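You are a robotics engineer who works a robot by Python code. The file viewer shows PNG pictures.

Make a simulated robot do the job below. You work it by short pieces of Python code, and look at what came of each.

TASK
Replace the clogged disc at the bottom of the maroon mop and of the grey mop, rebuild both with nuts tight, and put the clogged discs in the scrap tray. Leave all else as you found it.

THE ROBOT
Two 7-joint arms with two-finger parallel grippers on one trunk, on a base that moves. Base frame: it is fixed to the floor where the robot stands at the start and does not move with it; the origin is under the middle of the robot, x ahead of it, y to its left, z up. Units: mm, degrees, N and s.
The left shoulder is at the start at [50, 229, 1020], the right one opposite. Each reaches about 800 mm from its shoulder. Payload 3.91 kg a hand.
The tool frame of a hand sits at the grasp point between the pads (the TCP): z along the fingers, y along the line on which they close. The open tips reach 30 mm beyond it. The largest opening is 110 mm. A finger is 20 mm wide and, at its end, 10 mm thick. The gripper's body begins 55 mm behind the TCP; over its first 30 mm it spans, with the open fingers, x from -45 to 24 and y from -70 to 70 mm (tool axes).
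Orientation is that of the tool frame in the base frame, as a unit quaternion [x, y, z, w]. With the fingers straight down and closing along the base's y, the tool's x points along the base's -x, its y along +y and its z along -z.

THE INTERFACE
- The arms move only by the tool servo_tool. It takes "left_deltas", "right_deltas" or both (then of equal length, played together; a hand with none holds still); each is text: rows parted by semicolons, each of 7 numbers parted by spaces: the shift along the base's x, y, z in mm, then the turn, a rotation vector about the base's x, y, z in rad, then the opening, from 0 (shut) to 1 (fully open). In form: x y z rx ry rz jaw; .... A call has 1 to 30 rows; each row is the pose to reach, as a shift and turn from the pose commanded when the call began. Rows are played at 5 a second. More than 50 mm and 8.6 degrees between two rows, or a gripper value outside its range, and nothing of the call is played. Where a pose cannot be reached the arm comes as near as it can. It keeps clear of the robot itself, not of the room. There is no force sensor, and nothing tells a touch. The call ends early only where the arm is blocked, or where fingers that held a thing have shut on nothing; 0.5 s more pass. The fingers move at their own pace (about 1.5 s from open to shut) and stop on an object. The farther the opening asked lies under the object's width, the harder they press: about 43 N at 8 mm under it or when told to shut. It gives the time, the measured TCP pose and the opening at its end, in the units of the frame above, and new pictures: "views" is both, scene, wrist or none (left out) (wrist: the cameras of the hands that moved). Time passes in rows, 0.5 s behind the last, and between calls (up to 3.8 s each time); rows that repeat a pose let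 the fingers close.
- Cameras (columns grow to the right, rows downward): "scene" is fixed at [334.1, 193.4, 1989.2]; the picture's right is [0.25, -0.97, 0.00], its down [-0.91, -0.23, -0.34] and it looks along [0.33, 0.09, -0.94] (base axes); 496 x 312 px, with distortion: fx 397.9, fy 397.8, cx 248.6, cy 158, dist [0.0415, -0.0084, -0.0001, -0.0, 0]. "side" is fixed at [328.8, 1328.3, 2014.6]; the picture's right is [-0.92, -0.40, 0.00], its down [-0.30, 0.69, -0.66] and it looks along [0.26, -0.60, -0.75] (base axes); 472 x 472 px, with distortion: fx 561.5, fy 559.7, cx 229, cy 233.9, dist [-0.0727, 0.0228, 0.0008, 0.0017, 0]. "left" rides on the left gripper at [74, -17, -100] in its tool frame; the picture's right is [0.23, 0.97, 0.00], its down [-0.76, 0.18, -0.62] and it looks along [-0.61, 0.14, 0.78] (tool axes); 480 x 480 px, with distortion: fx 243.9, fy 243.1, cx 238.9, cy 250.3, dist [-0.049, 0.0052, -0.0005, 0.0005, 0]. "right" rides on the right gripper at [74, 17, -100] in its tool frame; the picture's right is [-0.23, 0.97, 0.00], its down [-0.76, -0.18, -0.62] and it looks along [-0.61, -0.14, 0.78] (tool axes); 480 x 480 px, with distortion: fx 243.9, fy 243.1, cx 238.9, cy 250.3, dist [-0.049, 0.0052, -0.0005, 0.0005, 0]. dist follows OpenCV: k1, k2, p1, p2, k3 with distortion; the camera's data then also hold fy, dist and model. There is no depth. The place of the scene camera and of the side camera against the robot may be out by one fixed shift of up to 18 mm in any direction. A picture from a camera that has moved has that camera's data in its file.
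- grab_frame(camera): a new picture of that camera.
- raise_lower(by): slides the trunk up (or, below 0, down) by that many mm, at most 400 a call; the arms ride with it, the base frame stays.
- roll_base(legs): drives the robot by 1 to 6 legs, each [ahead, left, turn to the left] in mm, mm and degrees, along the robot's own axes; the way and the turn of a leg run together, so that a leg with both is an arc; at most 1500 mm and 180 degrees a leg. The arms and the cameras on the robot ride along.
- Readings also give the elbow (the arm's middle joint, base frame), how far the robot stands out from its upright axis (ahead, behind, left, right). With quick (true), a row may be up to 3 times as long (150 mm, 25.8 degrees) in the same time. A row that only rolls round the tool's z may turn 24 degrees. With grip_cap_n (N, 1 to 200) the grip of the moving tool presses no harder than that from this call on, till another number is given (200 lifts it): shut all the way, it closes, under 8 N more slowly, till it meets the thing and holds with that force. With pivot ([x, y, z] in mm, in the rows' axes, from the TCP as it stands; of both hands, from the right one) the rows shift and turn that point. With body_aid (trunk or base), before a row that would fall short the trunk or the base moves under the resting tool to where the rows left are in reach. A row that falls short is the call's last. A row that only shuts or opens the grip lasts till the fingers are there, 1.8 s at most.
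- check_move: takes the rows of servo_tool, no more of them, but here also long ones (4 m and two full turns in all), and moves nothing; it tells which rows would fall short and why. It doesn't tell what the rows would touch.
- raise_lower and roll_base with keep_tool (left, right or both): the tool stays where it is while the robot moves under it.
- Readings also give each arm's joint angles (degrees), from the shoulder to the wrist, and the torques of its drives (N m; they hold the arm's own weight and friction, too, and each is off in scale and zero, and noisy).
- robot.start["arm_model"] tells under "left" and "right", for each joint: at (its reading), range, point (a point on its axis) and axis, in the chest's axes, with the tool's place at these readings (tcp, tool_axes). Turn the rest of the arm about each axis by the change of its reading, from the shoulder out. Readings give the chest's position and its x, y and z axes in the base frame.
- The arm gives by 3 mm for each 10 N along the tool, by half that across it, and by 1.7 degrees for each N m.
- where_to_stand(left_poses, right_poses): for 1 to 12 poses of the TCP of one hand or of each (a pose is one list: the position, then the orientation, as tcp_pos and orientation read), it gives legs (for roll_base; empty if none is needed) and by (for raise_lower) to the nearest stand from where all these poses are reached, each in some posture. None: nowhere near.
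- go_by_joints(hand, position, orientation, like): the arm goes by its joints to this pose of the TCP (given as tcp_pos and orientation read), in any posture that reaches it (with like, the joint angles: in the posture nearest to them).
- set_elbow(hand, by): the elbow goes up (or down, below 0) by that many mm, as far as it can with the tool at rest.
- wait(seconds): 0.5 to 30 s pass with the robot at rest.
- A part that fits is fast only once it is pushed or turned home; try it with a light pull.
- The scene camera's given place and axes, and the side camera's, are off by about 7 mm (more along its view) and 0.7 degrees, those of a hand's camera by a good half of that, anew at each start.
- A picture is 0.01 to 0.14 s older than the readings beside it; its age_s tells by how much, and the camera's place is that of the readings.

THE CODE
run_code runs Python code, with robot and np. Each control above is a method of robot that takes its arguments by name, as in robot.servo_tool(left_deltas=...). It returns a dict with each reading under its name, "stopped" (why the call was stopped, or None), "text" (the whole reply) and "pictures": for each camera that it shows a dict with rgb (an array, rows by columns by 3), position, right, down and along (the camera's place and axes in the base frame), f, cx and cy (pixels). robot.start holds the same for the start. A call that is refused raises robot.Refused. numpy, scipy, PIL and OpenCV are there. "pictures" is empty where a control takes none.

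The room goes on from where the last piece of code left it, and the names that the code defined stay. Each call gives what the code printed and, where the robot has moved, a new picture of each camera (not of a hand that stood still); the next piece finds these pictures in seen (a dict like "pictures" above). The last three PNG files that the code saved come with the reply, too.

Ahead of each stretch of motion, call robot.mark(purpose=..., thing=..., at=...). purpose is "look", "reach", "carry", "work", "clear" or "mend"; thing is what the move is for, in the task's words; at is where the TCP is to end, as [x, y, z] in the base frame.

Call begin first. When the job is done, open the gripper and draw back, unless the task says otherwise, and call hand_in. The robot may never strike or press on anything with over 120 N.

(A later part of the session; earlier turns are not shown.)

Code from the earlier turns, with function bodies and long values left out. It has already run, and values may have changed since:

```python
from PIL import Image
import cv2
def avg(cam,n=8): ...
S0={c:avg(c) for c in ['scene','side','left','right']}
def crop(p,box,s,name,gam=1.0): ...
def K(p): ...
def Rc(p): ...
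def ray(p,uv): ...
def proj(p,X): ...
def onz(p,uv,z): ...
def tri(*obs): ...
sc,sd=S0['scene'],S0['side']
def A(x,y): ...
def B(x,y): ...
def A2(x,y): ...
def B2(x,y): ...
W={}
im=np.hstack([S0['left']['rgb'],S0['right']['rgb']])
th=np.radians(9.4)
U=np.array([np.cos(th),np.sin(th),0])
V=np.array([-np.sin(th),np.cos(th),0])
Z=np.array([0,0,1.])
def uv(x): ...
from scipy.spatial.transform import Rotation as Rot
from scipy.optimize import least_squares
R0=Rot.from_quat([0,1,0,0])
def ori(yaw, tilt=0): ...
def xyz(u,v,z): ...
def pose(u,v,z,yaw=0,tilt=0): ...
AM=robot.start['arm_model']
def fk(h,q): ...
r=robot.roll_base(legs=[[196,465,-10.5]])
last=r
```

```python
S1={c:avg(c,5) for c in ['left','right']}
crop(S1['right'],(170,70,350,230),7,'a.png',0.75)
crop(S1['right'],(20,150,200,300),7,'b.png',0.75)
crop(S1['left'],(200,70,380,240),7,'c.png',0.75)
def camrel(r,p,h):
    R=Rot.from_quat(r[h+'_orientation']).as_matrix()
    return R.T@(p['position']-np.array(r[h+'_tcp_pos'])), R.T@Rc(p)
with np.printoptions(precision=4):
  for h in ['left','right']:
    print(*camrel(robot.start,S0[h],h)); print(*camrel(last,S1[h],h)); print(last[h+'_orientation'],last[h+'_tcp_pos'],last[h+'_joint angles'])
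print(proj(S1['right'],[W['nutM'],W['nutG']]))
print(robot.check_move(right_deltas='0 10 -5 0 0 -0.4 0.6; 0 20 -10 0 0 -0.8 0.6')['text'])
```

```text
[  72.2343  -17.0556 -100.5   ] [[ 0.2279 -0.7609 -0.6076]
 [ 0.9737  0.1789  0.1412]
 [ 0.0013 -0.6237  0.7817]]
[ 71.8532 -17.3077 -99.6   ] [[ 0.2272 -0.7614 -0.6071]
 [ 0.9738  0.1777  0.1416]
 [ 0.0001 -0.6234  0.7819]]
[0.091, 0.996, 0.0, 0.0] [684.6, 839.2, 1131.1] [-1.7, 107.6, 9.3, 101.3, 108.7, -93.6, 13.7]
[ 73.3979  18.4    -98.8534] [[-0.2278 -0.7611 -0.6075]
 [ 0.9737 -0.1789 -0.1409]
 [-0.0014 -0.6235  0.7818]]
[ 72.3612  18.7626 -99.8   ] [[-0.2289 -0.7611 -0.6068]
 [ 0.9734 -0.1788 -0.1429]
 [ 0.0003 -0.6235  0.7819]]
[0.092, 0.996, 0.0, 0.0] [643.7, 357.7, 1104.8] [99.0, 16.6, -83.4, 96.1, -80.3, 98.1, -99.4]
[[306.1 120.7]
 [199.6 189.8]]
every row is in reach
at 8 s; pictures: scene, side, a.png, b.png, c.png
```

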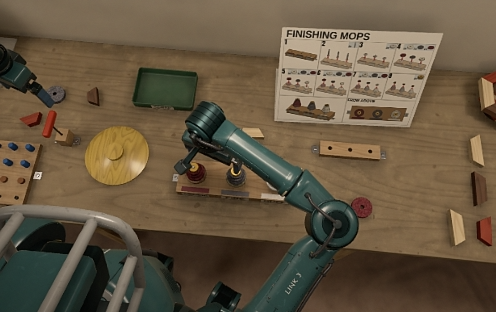

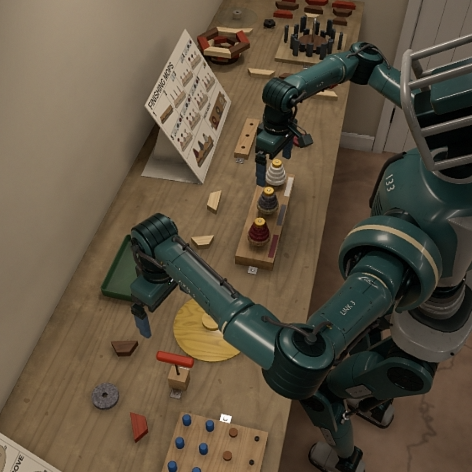

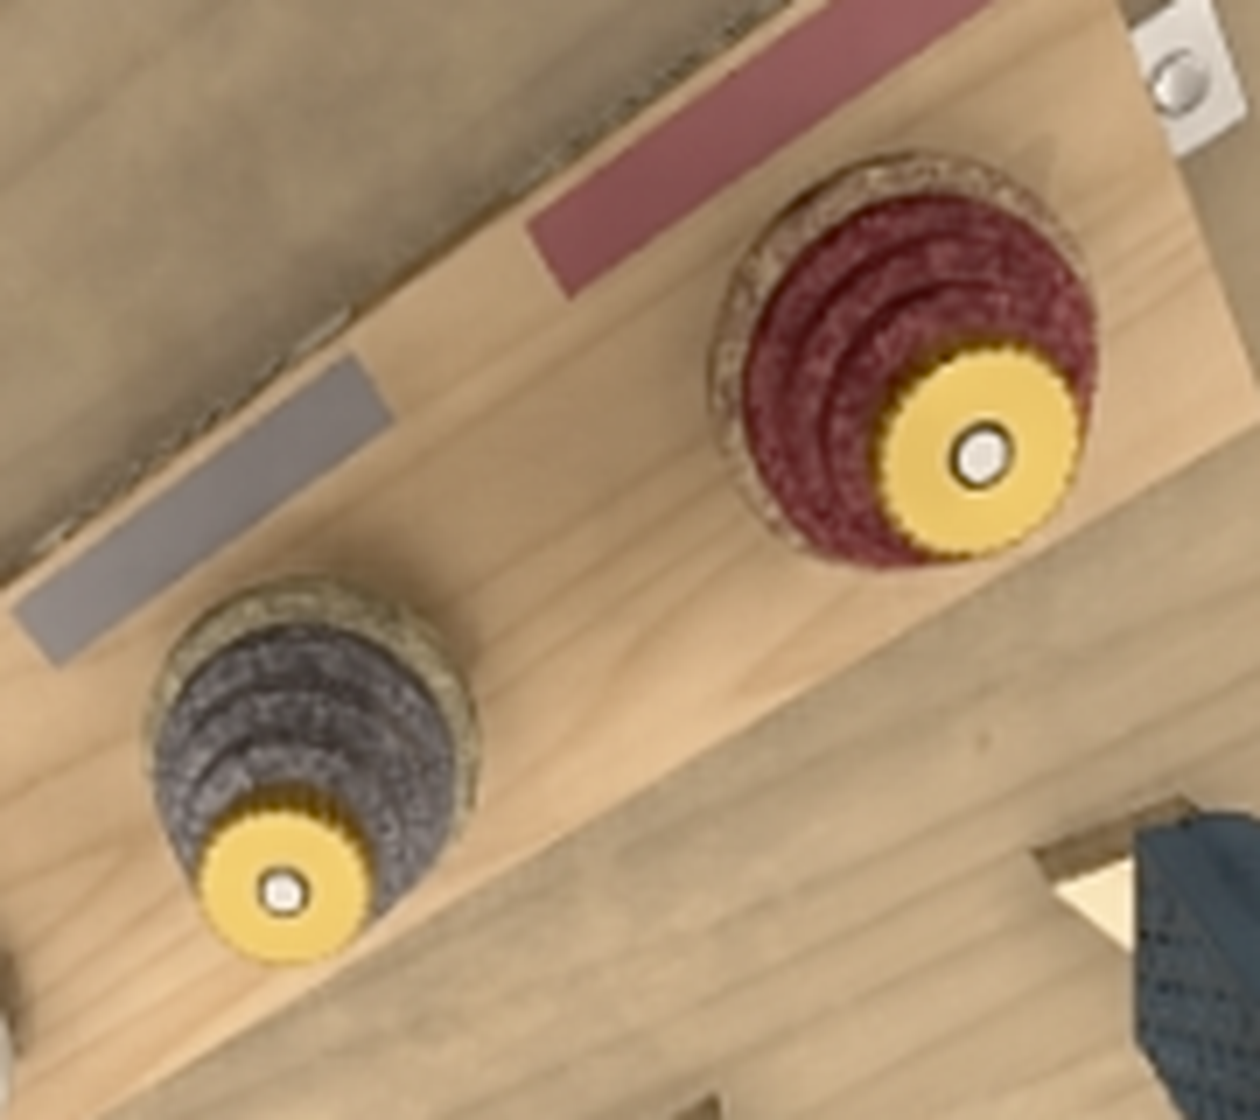

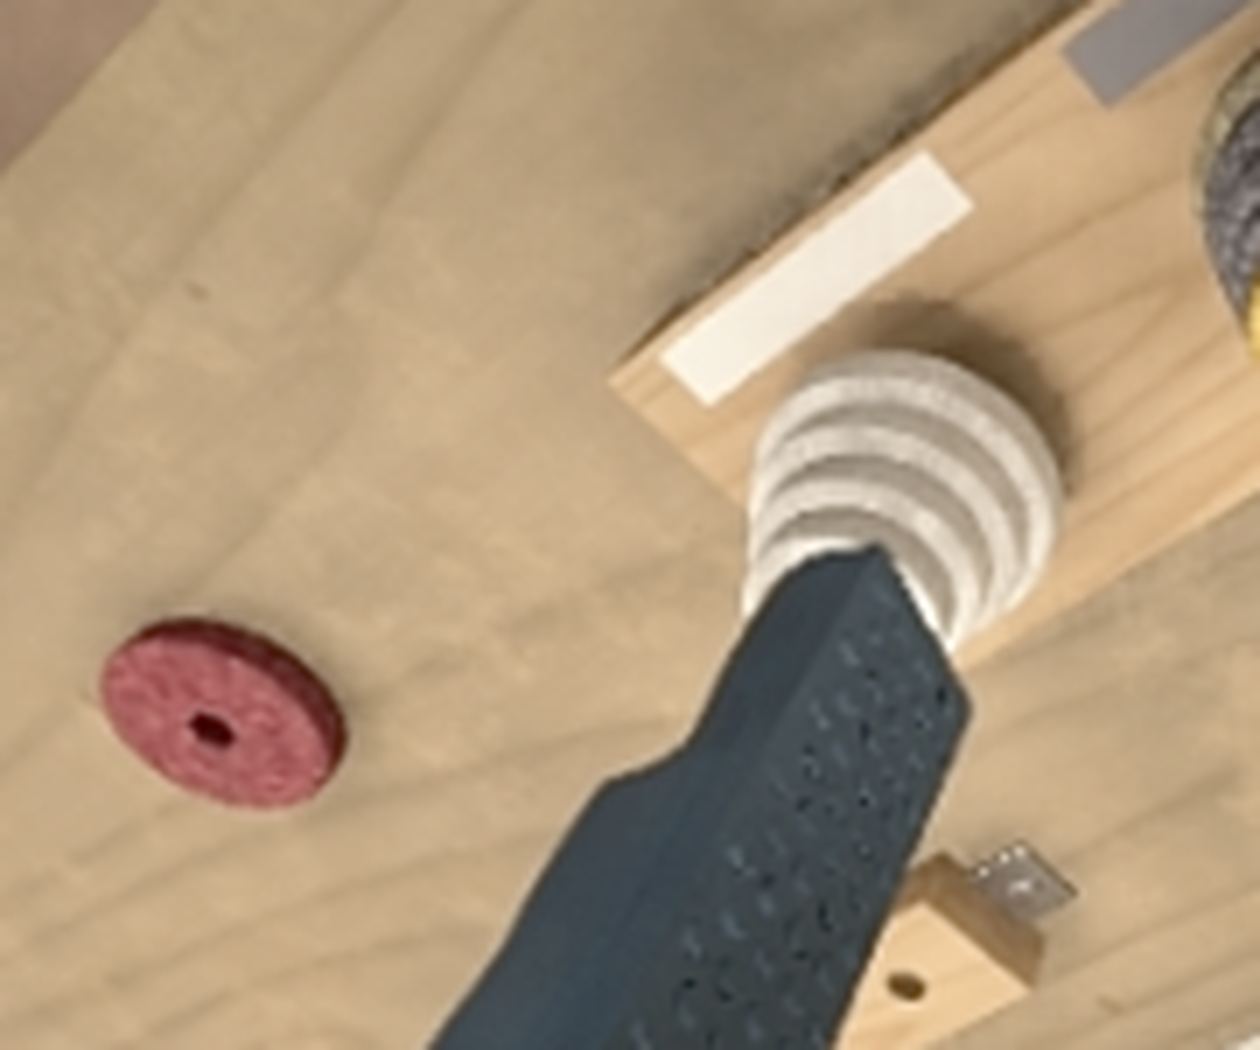

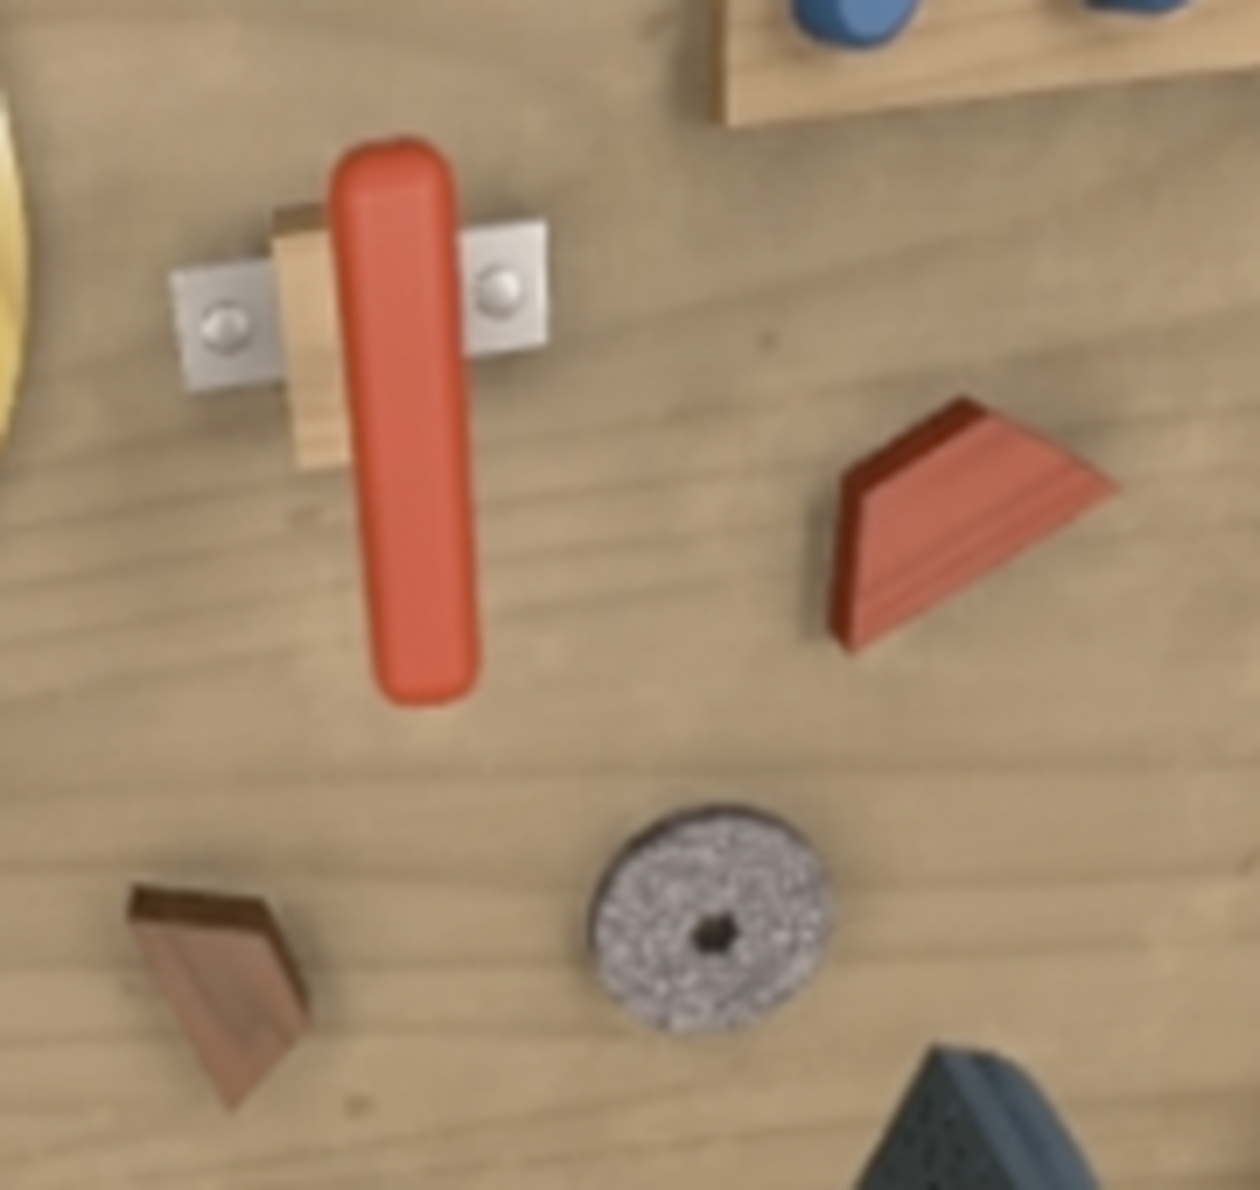

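```python
def yaw_of(q):
    R=Rot.from_quat(q).as_matrix(); y=R[:,1]; return np.degrees(np.arctan2(-y[0],y[1])-th)
CMD={h:np.r_[uv(np.array(last[h+'_tcp_pos'])),yaw_of(last[h+'_orientation']),110.] for h in ['left','right']}  # u v z yaw jaw(mm)
print(CMD)
LOG=[]
def rows_txt(h,rows):
    c=CMD[h]; out=[]
    for w in rows:
        d=xyz(*(np.array(w[:3])-c[:3]))
        out.append('%.2f %.2f %.2f 0 0 %.5f %.4f'%(d[0],d[1],d[2],np.radians(w[3]-c[3]),min(1,max(0,w[4]/110))))
    return '; '.join(out)
def show(r,h):
    R=Rot.from_quat(r[h+'_orientation']).as_matrix()
    print(h[0],'t',r['t'],'cmd',CMD[h],'meas',uv(np.array(r[h+'_tcp_pos'])),'yaw %.1f'%yaw_of(r[h+'_orientation']),'tilt',np.degrees(uv(R[:,2])[:2]),'w',r[h+'_width'],'stop',r['stopped'])
    print('   q',r[h+'_joint angles'],'tau',r[h+'_joint torques'])
def play(right=None,left=None,quiet=False,**kw):
    global last
    hs={h:[np.array(a,float) for a in x] for h,x in (('right',right),('left',left)) if x is not None}
    n=max(len(x) for x in hs.values())
    for h in hs: hs[h]+= [hs[h][-1]]*(n-len(hs[h]))
    for i in range(0,n,30):
        args={h+'_deltas':rows_txt(h,hs[h][i:i+30]) for h in hs}
        r=robot.servo_tool(**args,**kw); last=r
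        for h in hs: CMD[h]=hs[h][i:i+30][-1].copy()
        LOG.append(({h:CMD[h].copy() for h in CMD},{k:v for k,v in r.items() if k!='pictures'}))
        if r['stopped']:
            print(r['text']); raise RuntimeError('stopped: %s'%r['stopped'])
    if not quiet:
        for h in hs: show(r,h)
    return r
def lin(a,b,n):
    a=np.array(a,float);b=np.array(b,float); return [a+(b-a)*(i+1)/n for i in range(n)]
SN=[]
def snap(h,n=4):
    p=avg(h,n); p['hand']=h; p['cmd']=CMD[h].copy(); p['r']={k:v for k,v in last.items() if k!='pictures'}; SN.append(p); return p
print(uv(onz(S1['right'],(170+981/7-.5,70+455/7-.5),980)),uv(onz(S1['right'],(170+283/7-.5,70+891/7-.5),980)))
p=snap('right')
m=uv(onz(S1['right'],(170+981/7-.5,70+455/7-.5),980))
robot.mark(purpose='reach',thing='nut of the maroon mop',at=[float(a) for a in xyz(m[0],m[1],1003)])
play(right=lin(CMD['right'],[m[0],m[1],1078,-110,80],5)); p1=snap('right')
play(right=lin(CMD['right'],[m[0],m[1],1055,-195,60],4)); p2=snap('right')
Image.fromarray(np.hstack([p1['rgb'],p2['rgb']])).resize((1920,960),Image.LANCZOS).save('a.png')
```

```text
{'left': array([ 812.5,  716.1, 1131.1,  -19.8,  110. ]), 'right': array([ 693.5,  247.8, 1104.8,  -20. ,  110. ])}
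[707.8 313.2 980. ] [708.1 205.4 980. ]
Traceback (most recent call last):
  File "code8", line 41, in <module>
    play(right=lin(CMD['right'],[m[0],m[1],1078,-110,80],5)); p1=snap('right')
    ~~~~^^^^^^^^^^^^^^^^^^^^^^^^^^^^^^^^^^^^^^^^^^^^^^^^^^^^
  File "code8", line 24, in play
    r=robot.servo_tool(**args,**kw); last=r
Refused: row 1 steps farther than a row can; nothing moved
at 8 s; pictures: scene, side
```

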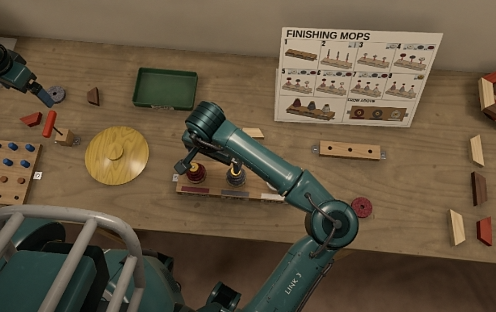

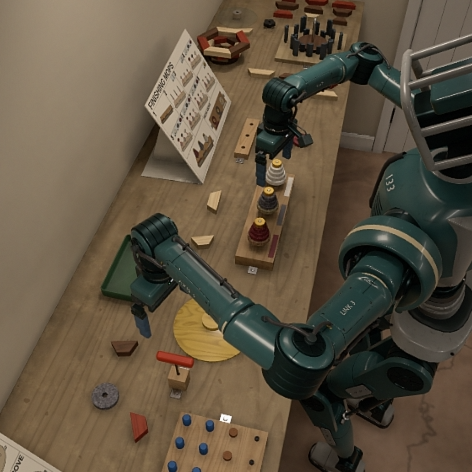

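```python
m=uv(onz(S1['right'],(170+981/7-.5,70+455/7-.5),968)); print(m)
robot.mark(purpose='reach',thing='nut of the maroon mop',at=[float(a) for a in xyz(m[0],m[1],992)])
play(right=lin(CMD['right'],[m[0],m[1],1074,-110,80],11)); p1=snap('right')
play(right=lin(CMD['right'],[m[0],m[1],1048,-195,60],10)); p2=snap('right')
Image.fromarray(np.hstack([p1['rgb'],p2['rgb']])).resize((1920,960),Image.LANCZOS).save('a.png')
```

```text
[711.9 314.4 968. ]
r t 10.5 cmd [ 711.9  314.4 1074.  -110.    80. ] meas [ 711.5  316.  1073.4] yaw -109.9 tilt [-0.4 -0.2] w 80.2 stop None
   q [99.7, 4.6, -89.5, 87.7, -80.3, 92.0, -6.8] tau [14.09, 1.58, 6.2, -1.12, 0.18, -0.21, 0.01]
r t 12.9 cmd [ 711.9  314.4 1048.  -195.    60. ] meas [ 712.7  314.6 1049. ] yaw 164.9 tilt [0. 0.] w 60.2 stop None
   q [101.5, 4.9, -96.0, 89.0, -78.5, 85.2, 78.1] tau [14.43, 1.62, 5.68, -0.95, 0.25, -0.2, 0.05]
at 13 s; pictures: scene, right, side, a.png
```

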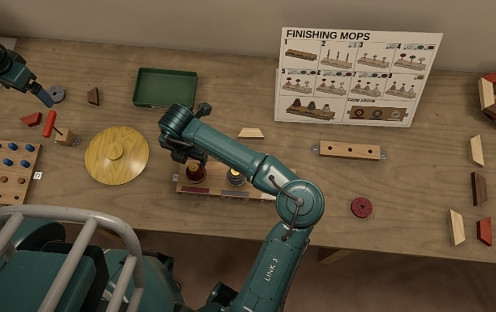

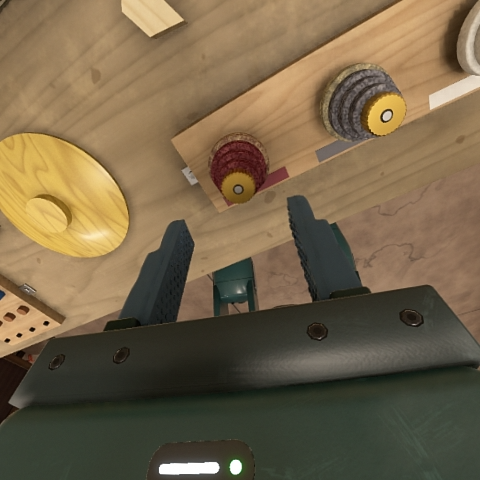

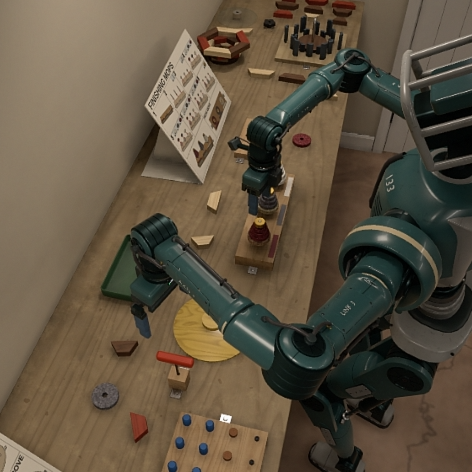

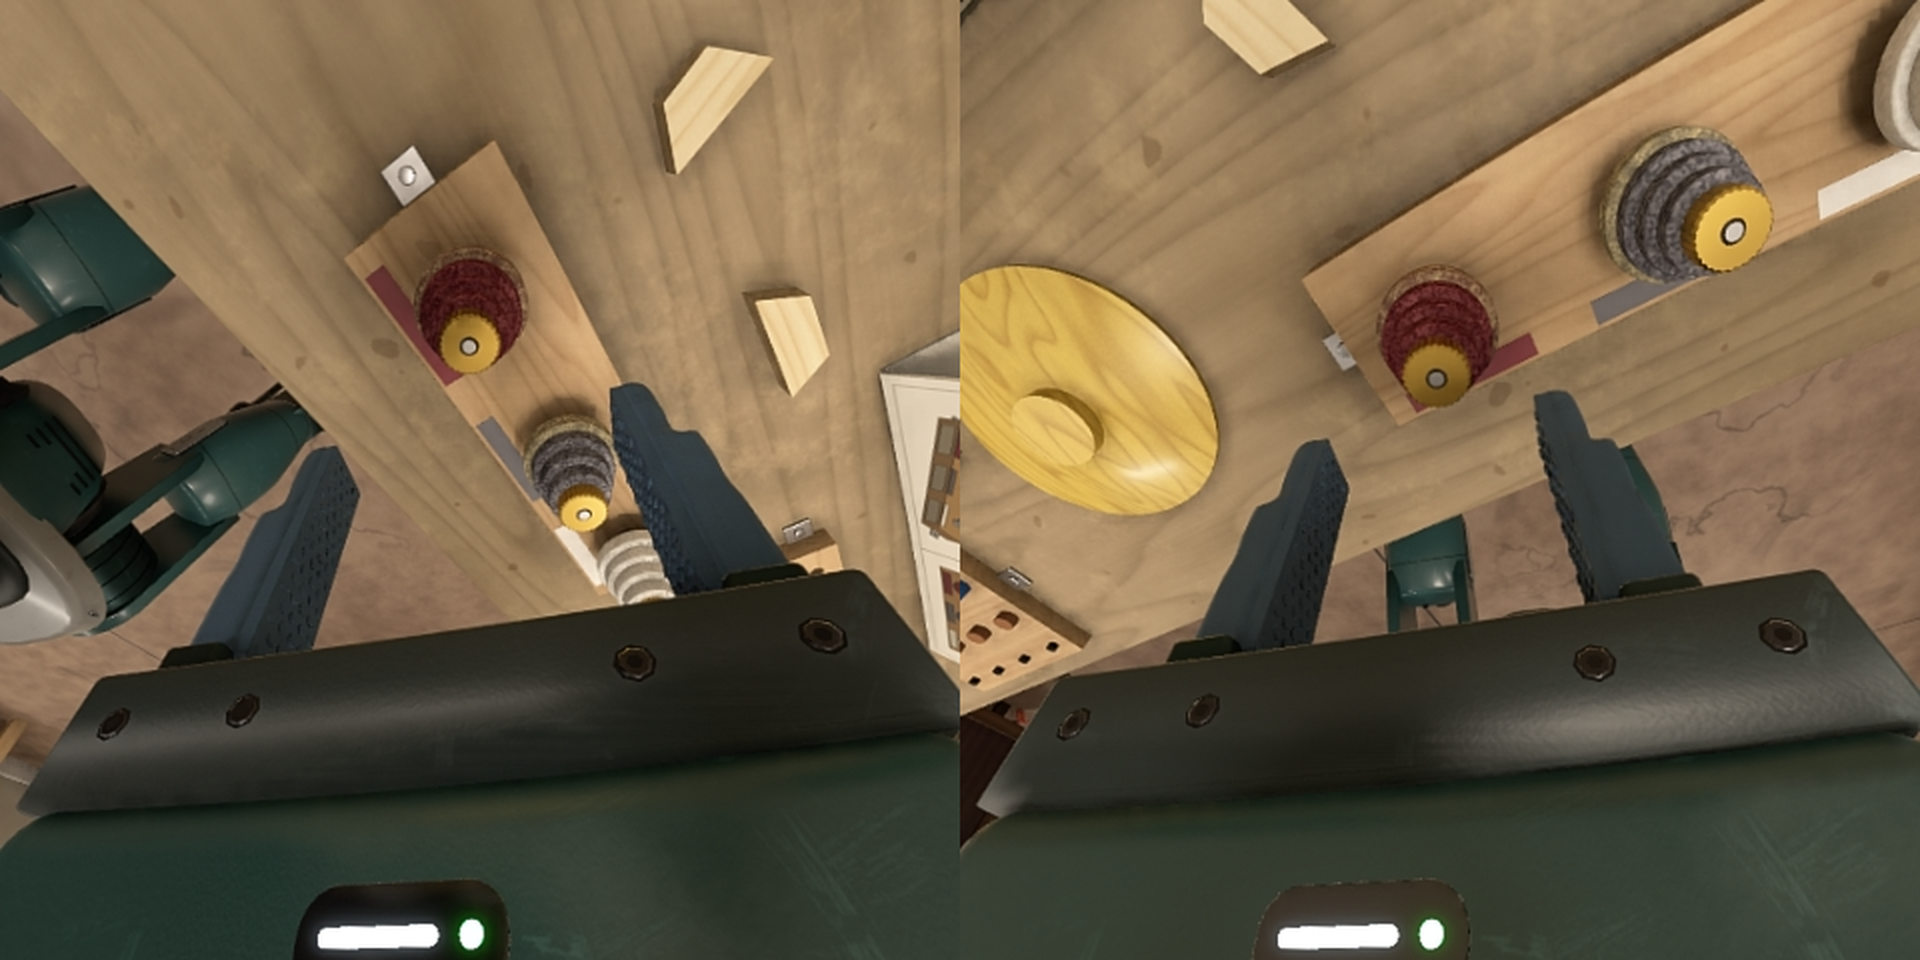

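```python
CAL={'right':np.zeros(6),'left':np.zeros(6)}  # shift (mm, camera axes), turn (deg, camera axes)
def cal(p,c=None,h=None,d=None):
    c=CAL[h or p.get('hand','right')] if c is None else c
    q=dict(p); R=Rc(p); u_,_,vt=np.linalg.svd(R); R=u_@vt
    q['position']=np.array(p['position'])+R@c[:3]; R=R@Rot.from_rotvec(np.radians(c[3:])).as_matrix()
    if d is not None:
        q['position']=q['position']+d[:3]; R=Rot.from_rotvec(np.radians(d[3:])).as_matrix()@R
    q['right'],q['down'],q['along']=R.T; return q
def fproj(p,X):
    c=(np.asarray(X,float)-p['position'])@Rc(p); x=c[...,0]/c[...,2]; y=c[...,1]/c[...,2]
    k1,k2,a,b,k3=p['dist']; r2=x*x+y*y; f=1+k1*r2+k2*r2*r2
    return np.stack([p['f']*(x*f+2*a*x*y+b*(r2+2*x*x))+p['cx'],p['fy']*(y*f+a*(r2+2*y*y)+2*b*x*y)+p['cy']],-1)
def ortho(p,c,half,res):
    # c in table coords; picture: up = +u, left = +v
    g=np.arange(-half,half+res/2,res); du,dv=np.meshgrid(-g,-g,indexing='ij')
    X=(c[0]+du)[...,None]*U+(c[1]+dv)[...,None]*V+c[2]*Z
    px=fproj(p,X).astype(np.float32)
    return cv2.remap(p['rgb'],px[...,0],px[...,1],cv2.INTER_CUBIC),px
def match(pa,pb,c,half=10,s=9,res=0.4):
    a,pxa=ortho(pa,c,half,res); b,pxb=ortho(pb,c,half+s,res)
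    for px in (pxa,pxb):
        if px.min()<1 or px.max()>478 or px[...,1].max()>300: return None
    m=cv2.matchTemplate(b.astype(np.float32),a.astype(np.float32),cv2.TM_CCOEFF_NORMED)
    i,j=np.unravel_index(m.argmax(),m.shape)
    if min(i,j)<1 or max(i,j)>m.shape[0]-2: return None
    H=np.array([[m[i+1,j]-2*m[i,j]+m[i-1,j],(m[i+1,j+1]+m[i-1,j-1]-m[i+1,j-1]-m[i-1,j+1])/4],[0,m[i,j+1]-2*m[i,j]+m[i,j-1]]]);H[1,0]=H[0,1]
    g=np.array([m[i+1,j]-m[i-1,j],m[i,j+1]-m[i,j-1]])/2; o=np.clip(-np.linalg.solve(H,g),-1,1)
    n=(m.shape[0]-1)/2
    return np.array([c[0]-(i+o[0]-n)*res,c[1]-(j+o[1]-n)*res,c[2]]),m[i,j],np.linalg.eigvalsh(-H)[0]/res**2
p0=SN[0]
feat={'nutM':((469,346),968),'nutG':((584,514),968),'screw':((407,176),852),'BL':((494,142),881),'FL':((345,260),881),'lab1':((383,265),881),'lab2':((367,277),881),'lab3':((491,417),881),
's1':((707,46),863),'s2':((772,58),863),'s3':((677,173),863),'s4':((663,102),863),'s5':((810,295),863),'s6':((793,394),863),'spot1':((386,349),849),'spot2':((178,207),849),'spot3':((873,126),849),'spot4':((910,256),849),'spot5':((511,567),849),'screw2':((798,530),852),'spot6':((129,204),849)}
F={k:uv(onz(p1,(a[0]/2-.5,a[1]/2-.5),z)) for k,(a,z) in feat.items()}
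FPX={k:np.array([a[0]/2-.5,a[1]/2-.5]) for k,(a,z) in feat.items()}
for k in F:
    print(k,F[k],[(None if (m_:=match(p1,q,F[k],s=12)) is None else (m_[0][:2]-F[k][:2],round(float(m_[1]),2))) for q in (p0,p2)])
Image.fromarray(np.hstack([ortho(q,[720,300,849],200,0.7)[0] for q in (p0,p1,p2)])).save('a.png')
with np.printoptions(precision=2):
  for p in SN:
    R=ori(p['cmd'][3]).as_matrix(); print(R.T@(p['position']-xyz(*p['cmd'][:3])),camrel(p['r'],p,'right')[0], np.degrees(Rot.from_matrix(R.T@Rc(p)).as_rotvec()))
```

```text
nutM [708.3 316.2 968. ] [(array([ 3.9, -1.4]), 0.73), (array([-1.6,  3.7]), 0.75)]
nutG [708.8 202.6 968. ] [(array([ 3.8, -1. ]), 0.82), (array([-1.7,  3.9]), 0.84)]
screw [707.3 380.7 852. ] [(array([ 5.2, -0.4]), 0.55), (array([-2.1,  5.8]), 0.42)]
BL [756.1 368.8 881. ] [(array([ 5.9, -0.4]), 0.97), (array([-2. ,  5.4]), 0.93)]
FL [658.2 367.9 881. ] [None, (array([-2.1,  5.4]), 0.85)]
lab1 [674.2 354.2 881. ] [(array([ 5.9, -0.1]), 0.95), (array([-4.6,  6. ]), 0.8)]
lab2 [662.5 354.2 881. ] [(array([ 5.8, -0.4]), 0.82), (array([-2.6,  6.1]), 0.9)]
lab3 [673.5 239.9 881. ] [(array([5.5, 0. ]), 0.98), (array([-2.3,  5.3]), 0.98)]
s1 [862.9 346.8 863. ] [None, None]
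s2 [888.7 325.8 863. ] [None, None]
s3 [832.  303.7 863. ] [(array([ 7. , -0.3]), 0.91), None]
s4 [836.8 337.1 863. ] [None, None]
s5 [881.2 197.4 863. ] [(array([ 7.1, -0.2]), 0.93), None]
s6 [857.7 132.1 863. ] [(array([ 6.2, -1.1]), 0.86), None]
spot1 [632.4 308.3 849. ] [(array([ 4.3, -1.4]), 0.95), (array([-2.6,  4.6]), 0.98)]
spot2 [585.4 444.  849. ] [None, (array([-3.2,  6. ]), 0.96)]
spot3 [935.6 265.4 849. ] [(array([ 6.8, -2.1]), 0.92), None]
spot4 [947.1 180.5 849. ] [(array([ 6.3, -2.8]), 0.97), None]
spot5 [594.5  76.3 849. ] [(array([4.7, 0.8]), 0.98), None]
screw2 [838.3 -22.1 852. ] [(array([ 3.8, -1.4]), 0.42), None]
spot6 [562.4 461.9 849. ] [None, (array([-3.4,  6.6]), 0.85)]
[ 72.36  18.76 -99.8 ] [ 72.36  18.76 -99.8 ] [-27.38 -34.59  98.83]
[ 76.42  17.96 -98.6 ] [ 74.4   18.59 -99.76] [-27.68 -34.84  98.47]
[  72.73   16.17 -101.7 ] [  72.1    16.38 -100.7 ] [-27.21 -34.49  98.83]
at 13 s; pictures: a.png
```

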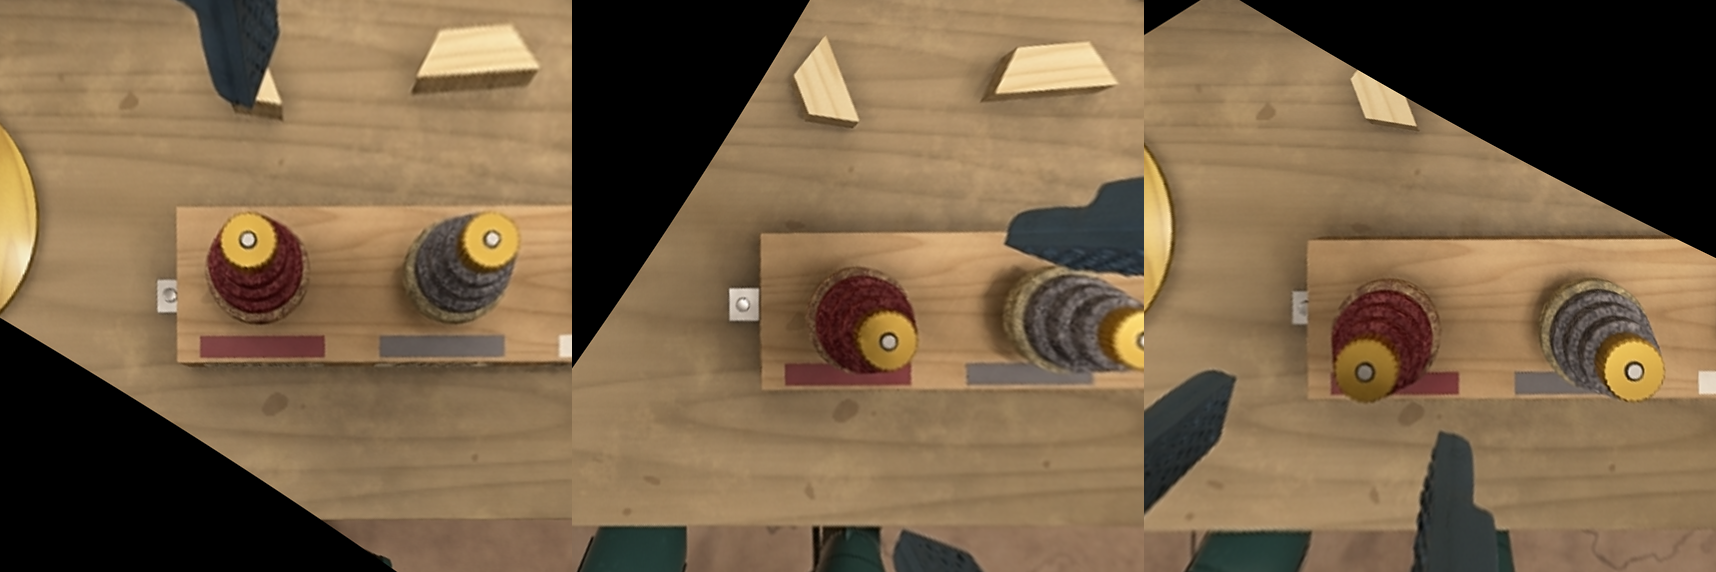

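```python
def collect(views,names,thr=0.7,s=6):
    obs=[]
    for k in names:
        F[k]=uv(onz(cal(p1),FPX[k],F[k][2]))
        o=[]
        for i,q in enumerate(views):
            if q is p1: o.append((i,k,FPX[k])); continue
            m_=match(cal(p1),cal(q),F[k],s=s,half=8)
            if m_ and m_[1]>thr and m_[2]>0.008: o.append((i,k,fproj(cal(q),xyz(*m_[0]))))
        if len(o)>1: obs+=o
    return obs
def ba(views,obs,sp=0.5,sr=0.1,h='right',verbose=True):
    names=sorted({k for _,k,_ in obs}); nv=len(views)
    def res(x):
        c=x[:6]; D=x[6:6+6*nv].reshape(nv,6); X=dict(zip(names,x[6+6*nv:].reshape(-1,3)))
        Q=[cal(v,c,d=D[i]) for i,v in enumerate(views)]
        r=[(fproj(Q[i],xyz(*X[k]))-px)/0.25 for i,k,px in obs]
        return np.r_[np.concatenate(r),c[:3]/3,c[3:]/0.35,(D[:,:3]/sp).ravel(),(D[:,3:]/sr).ravel()]
    x0=np.r_[CAL[h],np.zeros(6*nv),np.concatenate([F[k] for k in names])]
    s=least_squares(res,x0,loss='soft_l1',f_scale=2); sd_=np.sqrt(np.diag(np.linalg.inv(s.jac.T@s.jac)))
    X=dict(zip(names,s.x[6+6*nv:].reshape(-1,3)))
    if verbose:
      with np.printoptions(precision=2):
        print('cal',s.x[:6],sd_[:6],'rms px',0.25*np.sqrt(np.mean(s.fun[:2*len(obs)]**2)),'cost',s.cost); print(s.x[6:6+6*nv].reshape(nv,6))
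        for j,k in enumerate(names):
            if not k.startswith('a'): print(k,X[k],sd_[6+6*nv+3*j:][:3],sum(o[1]==k for o in obs))
    return s.x[:6],X,s.x[6:6+6*nv].reshape(nv,6)
views=[p0,p1,p2]
obs=collect(views,list(F),s=12)
c,X,D=ba(views,obs,verbose=False); CAL['right']=c; F.update(X)
obs=collect(views,list(F),s=4)
c,X,D=ba(views,obs,0.02,0.005)
c,X,D=ba(views,obs); CAL['right']=c; F.update(X)
```

```text
cal [-0.48 -5.08 -1.44  0.36  0.1  -0.27] [0.44 2.2  2.76 0.09 0.12 0.14] rms px 0.2522207823716571 cost 38.91081576527173
[[-0.    0.    0.    0.    0.    0.  ]
 [-0.   -0.01  0.   -0.    0.   -0.  ]
 [ 0.01  0.   -0.01  0.   -0.   -0.  ]]
BL [759.07 374.6  869.24] [0.35 0.35 3.57] 3
FL [658.18 373.14 869.66] [0.38 0.4  3.53] 3
lab1 [674.52 358.99 871.01] [0.33 0.36 3.59] 3
lab2 [662.78 359.09 870.36] [0.36 0.37 3.56] 3
lab3 [674.36 241.29 869.17] [0.31 0.31 3.57] 3
nutG [710.11 201.02 957.13] [0.36 0.51 3.53] 3
nutM [709.15 319.03 957.39] [0.18 0.19 3.49] 3
s3 [837.71 307.85 850.91] [0.53 0.44 3.64] 2
s4 [842.5  342.55 852.67] [0.61 0.43 3.72] 2
s5 [888.57 199.07 851.06] [0.8  0.87 3.68] 2
s6 [865.29 130.33 848.85] [0.83 1.07 3.7 ] 2
spot1 [630.28 310.9  832.93] [0.41 0.36 3.63] 3
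spot2 [582.51 451.55 836.7 ] [1.05 0.97 3.89] 2
spot3 [948.08 266.97 830.68] [1.12 0.86 3.81] 2
spot4 [960.78 177.72 829.64] [1.19 1.18 3.82] 2
spot5 [592.67  71.01 833.78] [1.04 1.18 3.8 ] 3
spot6 [559.31 469.7  837.66] [1.23 1.12 3.91] 2
cal [ 0.76 -1.84 -1.25  0.36 -0.04 -0.07] [0.69 2.13 2.54 0.11 0.21 0.27] rms px 0.09627304416667211 cost 9.89162965511367
[[-0.    0.36  0.21  0.02  0.03  0.07]
 [-0.38 -0.33  0.35 -0.05 -0.   -0.08]
 [ 0.39 -0.03 -0.64  0.02 -0.05  0.01]]
BL [758.11 371.5  881.03] [0.88 1.13 4.82] 3
FL [660.36 370.72 880.63] [0.93 1.13 4.79] 3
lab1 [676.18 356.9  882.38] [0.78 0.97 4.79] 3
lab2 [664.76 357.02 881.34] [0.86 0.99 4.78] 3
lab3 [675.71 242.93 880.86] [0.72 0.8  4.86] 3
nutG [710.22 204.25 966.4 ] [0.65 1.15 4.09] 3
nutM [709.7  317.93 966.21] [0.46 0.55 4.05] 3
s3 [833.57 306.78 864.79] [1.65 0.91 5.21] 2
s4 [838.38 340.06 865.16] [1.66 1.08 5.02] 2
s5 [881.94 201.75 865.3 ] [2.35 1.74 5.28] 2
s6 [859.2  135.55 863.15] [2.21 2.4  5.32] 2
spot1 [633.07 310.45 845.02] [1.11 0.75 5.19] 3
spot2 [586.24 447.52 846.49] [2.16 2.17 5.41] 2
spot3 [939.28 267.04 846.16] [3.18 1.56 5.68] 2
spot4 [951.06 181.1  845.2 ] [3.39 2.3  5.69] 2
spot5 [595.72  78.28 846.07] [2.03 2.97 5.49] 3
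spot6 [563.47 465.48 847.06] [2.54 2.44 5.47] 2
at 13 s; pictures: none, as the robot has not moved
```

```python
def toolcam(h,c=None):
    s=1 if h=='right' else -1
    p=dict(S0[h]); p['position']=np.array([73.6,17.2*s,-100.]); 
    R=np.array([[-0.2280*s,-0.7611,-0.6072],[0.9737,-0.1783*s,-0.1421*s],[0,-0.6235,0.7818]]); p['right'],p['down'],p['along']=R.T
    return cal(p,c,h)
def ov(p,box,s,pts=(),lines=(),gam=0.6):
    a=(255*(p['rgb']/255.)**gam).astype(np.uint8); box=[int(b) for b in box]
    im=np.array(Image.fromarray(a).crop(box).resize(((box[2]-box[0])*s,(box[3]-box[1])*s),Image.BICUBIC))
    f=lambda q:((np.array(q)+.5-box[:2])*s-.5)
    for q in pts: cv2.circle(im,tuple(int(round(t)) for t in f(q)),2,(0,255,0),-1)
    for l in lines: cv2.polylines(im,[np.round(f(l)*8).astype(np.int32)],False,(0,255,255),1,cv2.LINE_AA,3)
    return im
tc=toolcam('right'); ims=[]
for q,w in ((p0,110),(p1,80.2),(p2,60.2)):
    col=[]
    for s in (-1,1):
        pts=fproj(tc,[[10,s*w/2,30],[-10,s*w/2,30],[10,s*w/2,10],[-10,s*w/2,10],[10,s*(w/2+10),30]]); c=np.round(pts[0]).astype(int); print(w,s,c-[25,15],pts[:2])
        col.append(ov(q,(c[0]-25,c[1]-15,c[0]+25,c[1]+35),10,pts))
    ims.append(np.vstack(col))
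Image.fromarray(np.hstack(ims)).save('a.png')
```

```text
110 -1 [124 208] [[149.  223.2]
 [162.1 247.7]]
110 1 [304 171] [[328.8 185.6]
 [329.1 215.6]]
80.2 -1 [146 203] [[171.  218.5]
 [182.8 243.7]]
80.2 1 [277 176] [[302.3 191. ]
 [304.7 220.2]]
60.2 -1 [161 200] [[186.2 215.2]
 [197.  241. ]]
60.2 1 [260 180] [[284.9 194.5]
 [288.6 223.3]]
at 13 s; pictures: a.png
```

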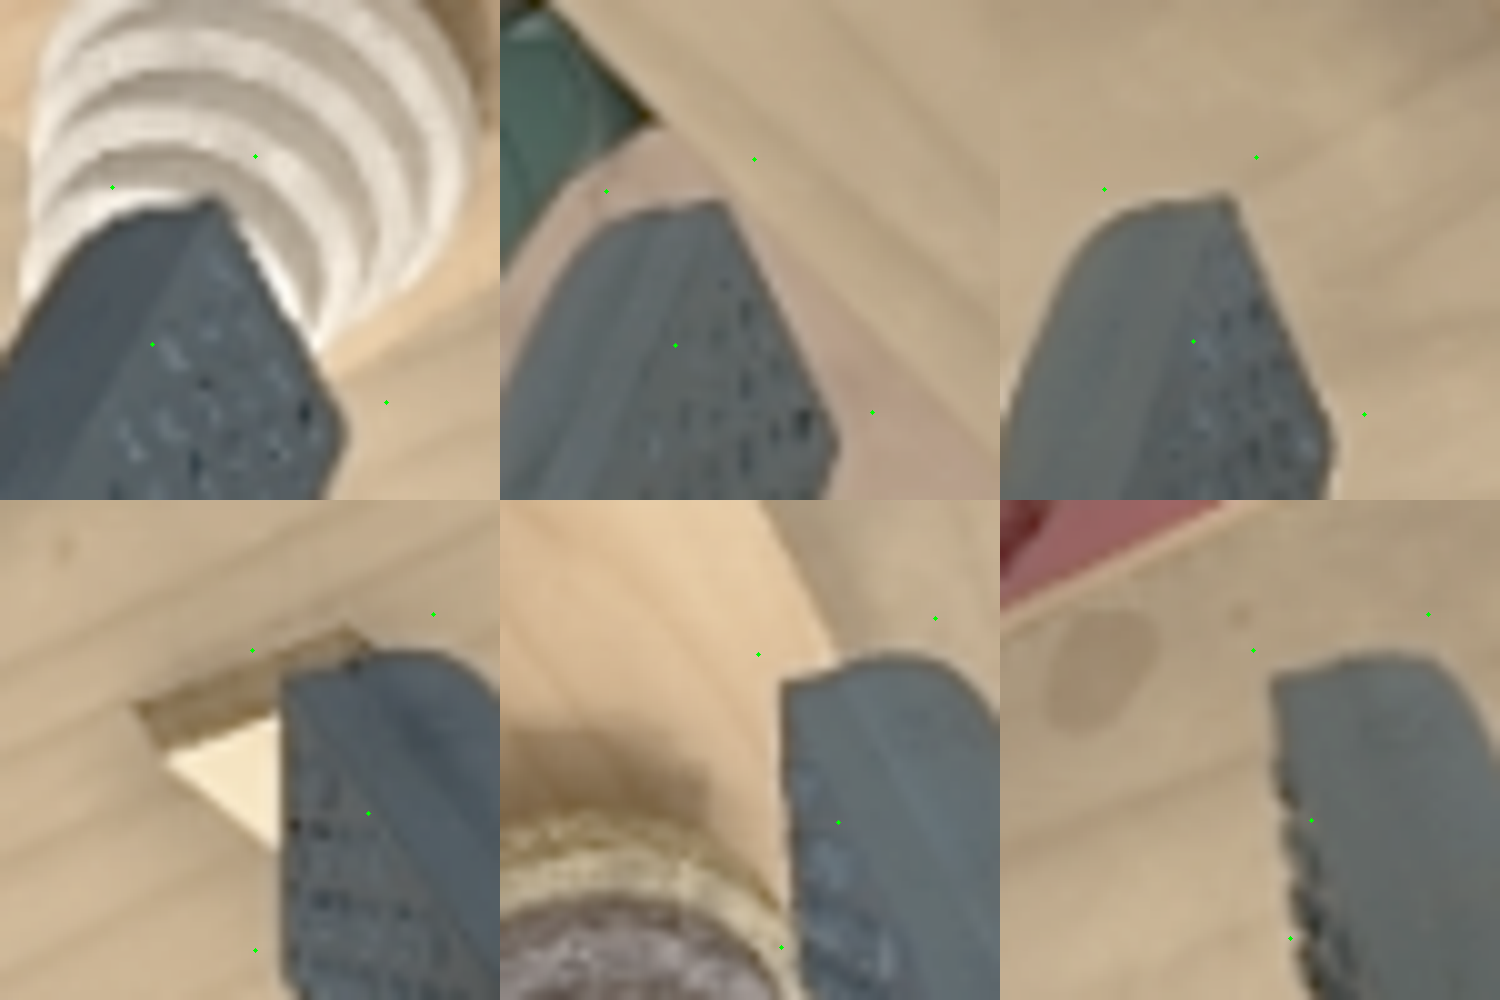

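```python
FING={'right':[]}
for w,s,b,f,r_ in [(110,-1,(124,208),(217,194),(350,435)),(80.2,-1,(146,203),(223,199),(343,445)),(60.2,-1,(161,200),(231,194),(338,442)),(110,1,(304,171),(279,179),(283,480)),(80.2,1,(277,176),(281,183),None),(60.2,1,(260,180),(270,180),None)]:
    FING['right'].append((w,s,1,np.array(b)+np.array(f)/10-.5))
    if r_: FING['right'].append((w,s,-1,np.array(b)+np.array(r_)/10-.5))
def ba(views,obs,sp=0.5,sr=0.1,h='right',verbose=True,prior=None,gp=(2,2,10,1)):
    names=sorted({k for _,k,_ in obs}); nv=len(views); n0=8+6*nv
    def res(x):
        c=x[:6]; g,a=x[6:8]; D=x[8:n0].reshape(nv,6); X=dict(zip(names,x[n0:].reshape(-1,3)))
        Q=[cal(v,c,d=D[i]) for i,v in enumerate(views)]
        r=[(fproj(Q[i],xyz(*X[k]))-px)/0.2 for i,k,px in obs]
        tc=toolcam(h,c)
        r+=[(fproj(tc,[sx*a,s*(w/2+g),30])-px)/0.3 for w,s,sx,px in FING[h]]
        if prior: r+=[(X[k]-v)/sg for k,(v,sg) in prior.items() if k in X]
        return np.r_[np.concatenate(r),c[:3]/3,c[3:]/0.35,(g-gp[0])/gp[1],(a-gp[2])/gp[3],(D[:,:3]/sp).ravel(),(D[:,3:]/sr).ravel()]
    x0=np.r_[CAL[h],2,10,np.zeros(6*nv),np.concatenate([F[k] for k in names])]
    s=least_squares(res,x0,loss='soft_l1',f_scale=2); sd_=np.sqrt(np.diag(np.linalg.inv(s.jac.T@s.jac)))
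    X=dict(zip(names,s.x[n0:].reshape(-1,3)))
    if verbose:
      with np.printoptions(precision=2):
        print('cal',s.x[:8],sd_[:8],'rms px',0.2*np.sqrt(np.mean(s.fun[:2*len(obs)]**2)),'cost',s.cost); print(s.x[8:n0].reshape(nv,6))
        for j,k in enumerate(names):
            if not k.startswith('a'): print(k,X[k],sd_[n0+3*j:][:3],sum(o[1]==k for o in obs))
    return s.x[:6],X,s.x[8:n0].reshape(nv,6)
S0['right']['hand']='right'; S0['left']['hand']='left'; S1['left']['hand']='left'
views=[p0,p1,p2,S0['right']]
F['newM']=np.array([668,-162,860.]); 
extra=[(0,'newM',np.array([20+211/7-.5,150+730/7-.5]))]
m_=match(cal(p0),cal(S0['right']),uv(onz(cal(p0),extra[0][2],860)),half=12,s=10); print(m_)
extra.append((3,'newM',fproj(cal(S0['right']),xyz(*m_[0]))))
obs=collect(views,list(FPX),s=6)+extra
c,X,D=ba(views,obs); CAL['right']=c; F.update(X)
```

```text
(array([ 663.8, -163.2,  860. ]), np.float32(0.9793108), np.float64(0.06254867000848875))
cal [ 1.16 -4.31  2.66  0.35 -0.04 -0.1   0.54  9.68] [0.26 0.27 0.73 0.1  0.09 0.07 0.23 0.09] rms px 0.09353879361996542 cost 19.17529920618391
[[-0.08  0.28  0.04  0.04  0.07  0.04]
 [-0.68 -0.31  0.34 -0.02  0.   -0.11]
 [ 0.56  0.12 -0.62  0.03 -0.05 -0.01]
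 [ 0.15 -0.09  0.17 -0.03 -0.08 -0.02]]
BL [757.75 371.09 878.09] [0.57 0.62 1.69] 3
FL [660.56 370.32 877.69] [0.59 0.62 1.69] 3
lab1 [676.3  356.57 879.43] [0.54 0.57 1.71] 3
lab2 [664.94 356.7  878.39] [0.57 0.56 1.68] 3
lab3 [675.83 243.24 877.83] [0.54 0.61 1.8 ] 3
newM [ 671.43 -165.7   849.77] [1.3  1.29 1.59] 2
nutG [710.19 204.79 962.9 ] [0.44 0.74 1.15] 3
nutM [709.66 317.8  962.77] [0.42 0.4  1.07] 3
s3 [832.8  306.74 861.84] [1.   0.56 2.18] 2
s4 [837.53 339.85 862.37] [0.95 0.58 1.85] 2
s5 [880.88 202.31 862.3 ] [1.37 1.11 2.32] 2
s6 [858.27 136.48 860.14] [1.24 1.53 2.38] 2
spot1 [633.41 310.41 842.24] [0.74 0.5  2.08] 3
spot2 [586.79 446.74 843.69] [1.37 1.22 2.6 ] 2
spot3 [937.91 267.23 843.25] [1.94 0.86 2.75] 2
spot4 [949.61 181.77 842.27] [2.02 1.42 2.76] 2
spot5 [596.23  79.46 843.06] [1.17 1.89 2.62] 3
spot6 [564.09 464.62 844.2 ] [1.64 1.41 2.74] 2
at 13 s; pictures: none, as the robot has not moved
```

```python
def circ(c,r,z,a0=0,a1=360,n=60):
    a=np.radians(np.linspace(a0,a1,n)); return np.array([xyz(c[0]+r*np.cos(t),c[1]+r*np.sin(t),z) for t in a])
def stackov(q,c,model,hw=45,s=8):
    cp=uv(q['position']); az=np.degrees(np.arctan2(cp[1]-c[1],cp[0]-c[0]))
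    L=[]
    for r,z0,z1 in model:
        L.append(fproj(q,circ(c,r,z1,az-5,az+120))); L.append(fproj(q,circ(c,r,z0,az-5,az+80)))
    m=np.round(fproj(q,xyz(c[0],c[1],np.mean([x[2] for x in model])))).astype(int)
    return ov(q,(m[0]-hw,m[1]-hw,m[0]+hw,m[1]+hw),s,lines=L)
Q=[cal(v,d=D[i]) for i,v in enumerate(views)]
model=[(14,953,963),(18,941,953),(22,929,941),(26,917,929),(30,905,917)]
cW=np.array([710.7,91.8])
Image.fromarray(np.vstack([np.hstack([stackov(Q[1],F['nutG'],model,36,10),stackov(Q[2],F['nutG'],model)]),np.hstack([stackov(Q[0],cW,model,36,10),stackov(Q[2],F['nutM'],model)])])).save('a.png')
```

```text
at 13 s; pictures: a.png
```

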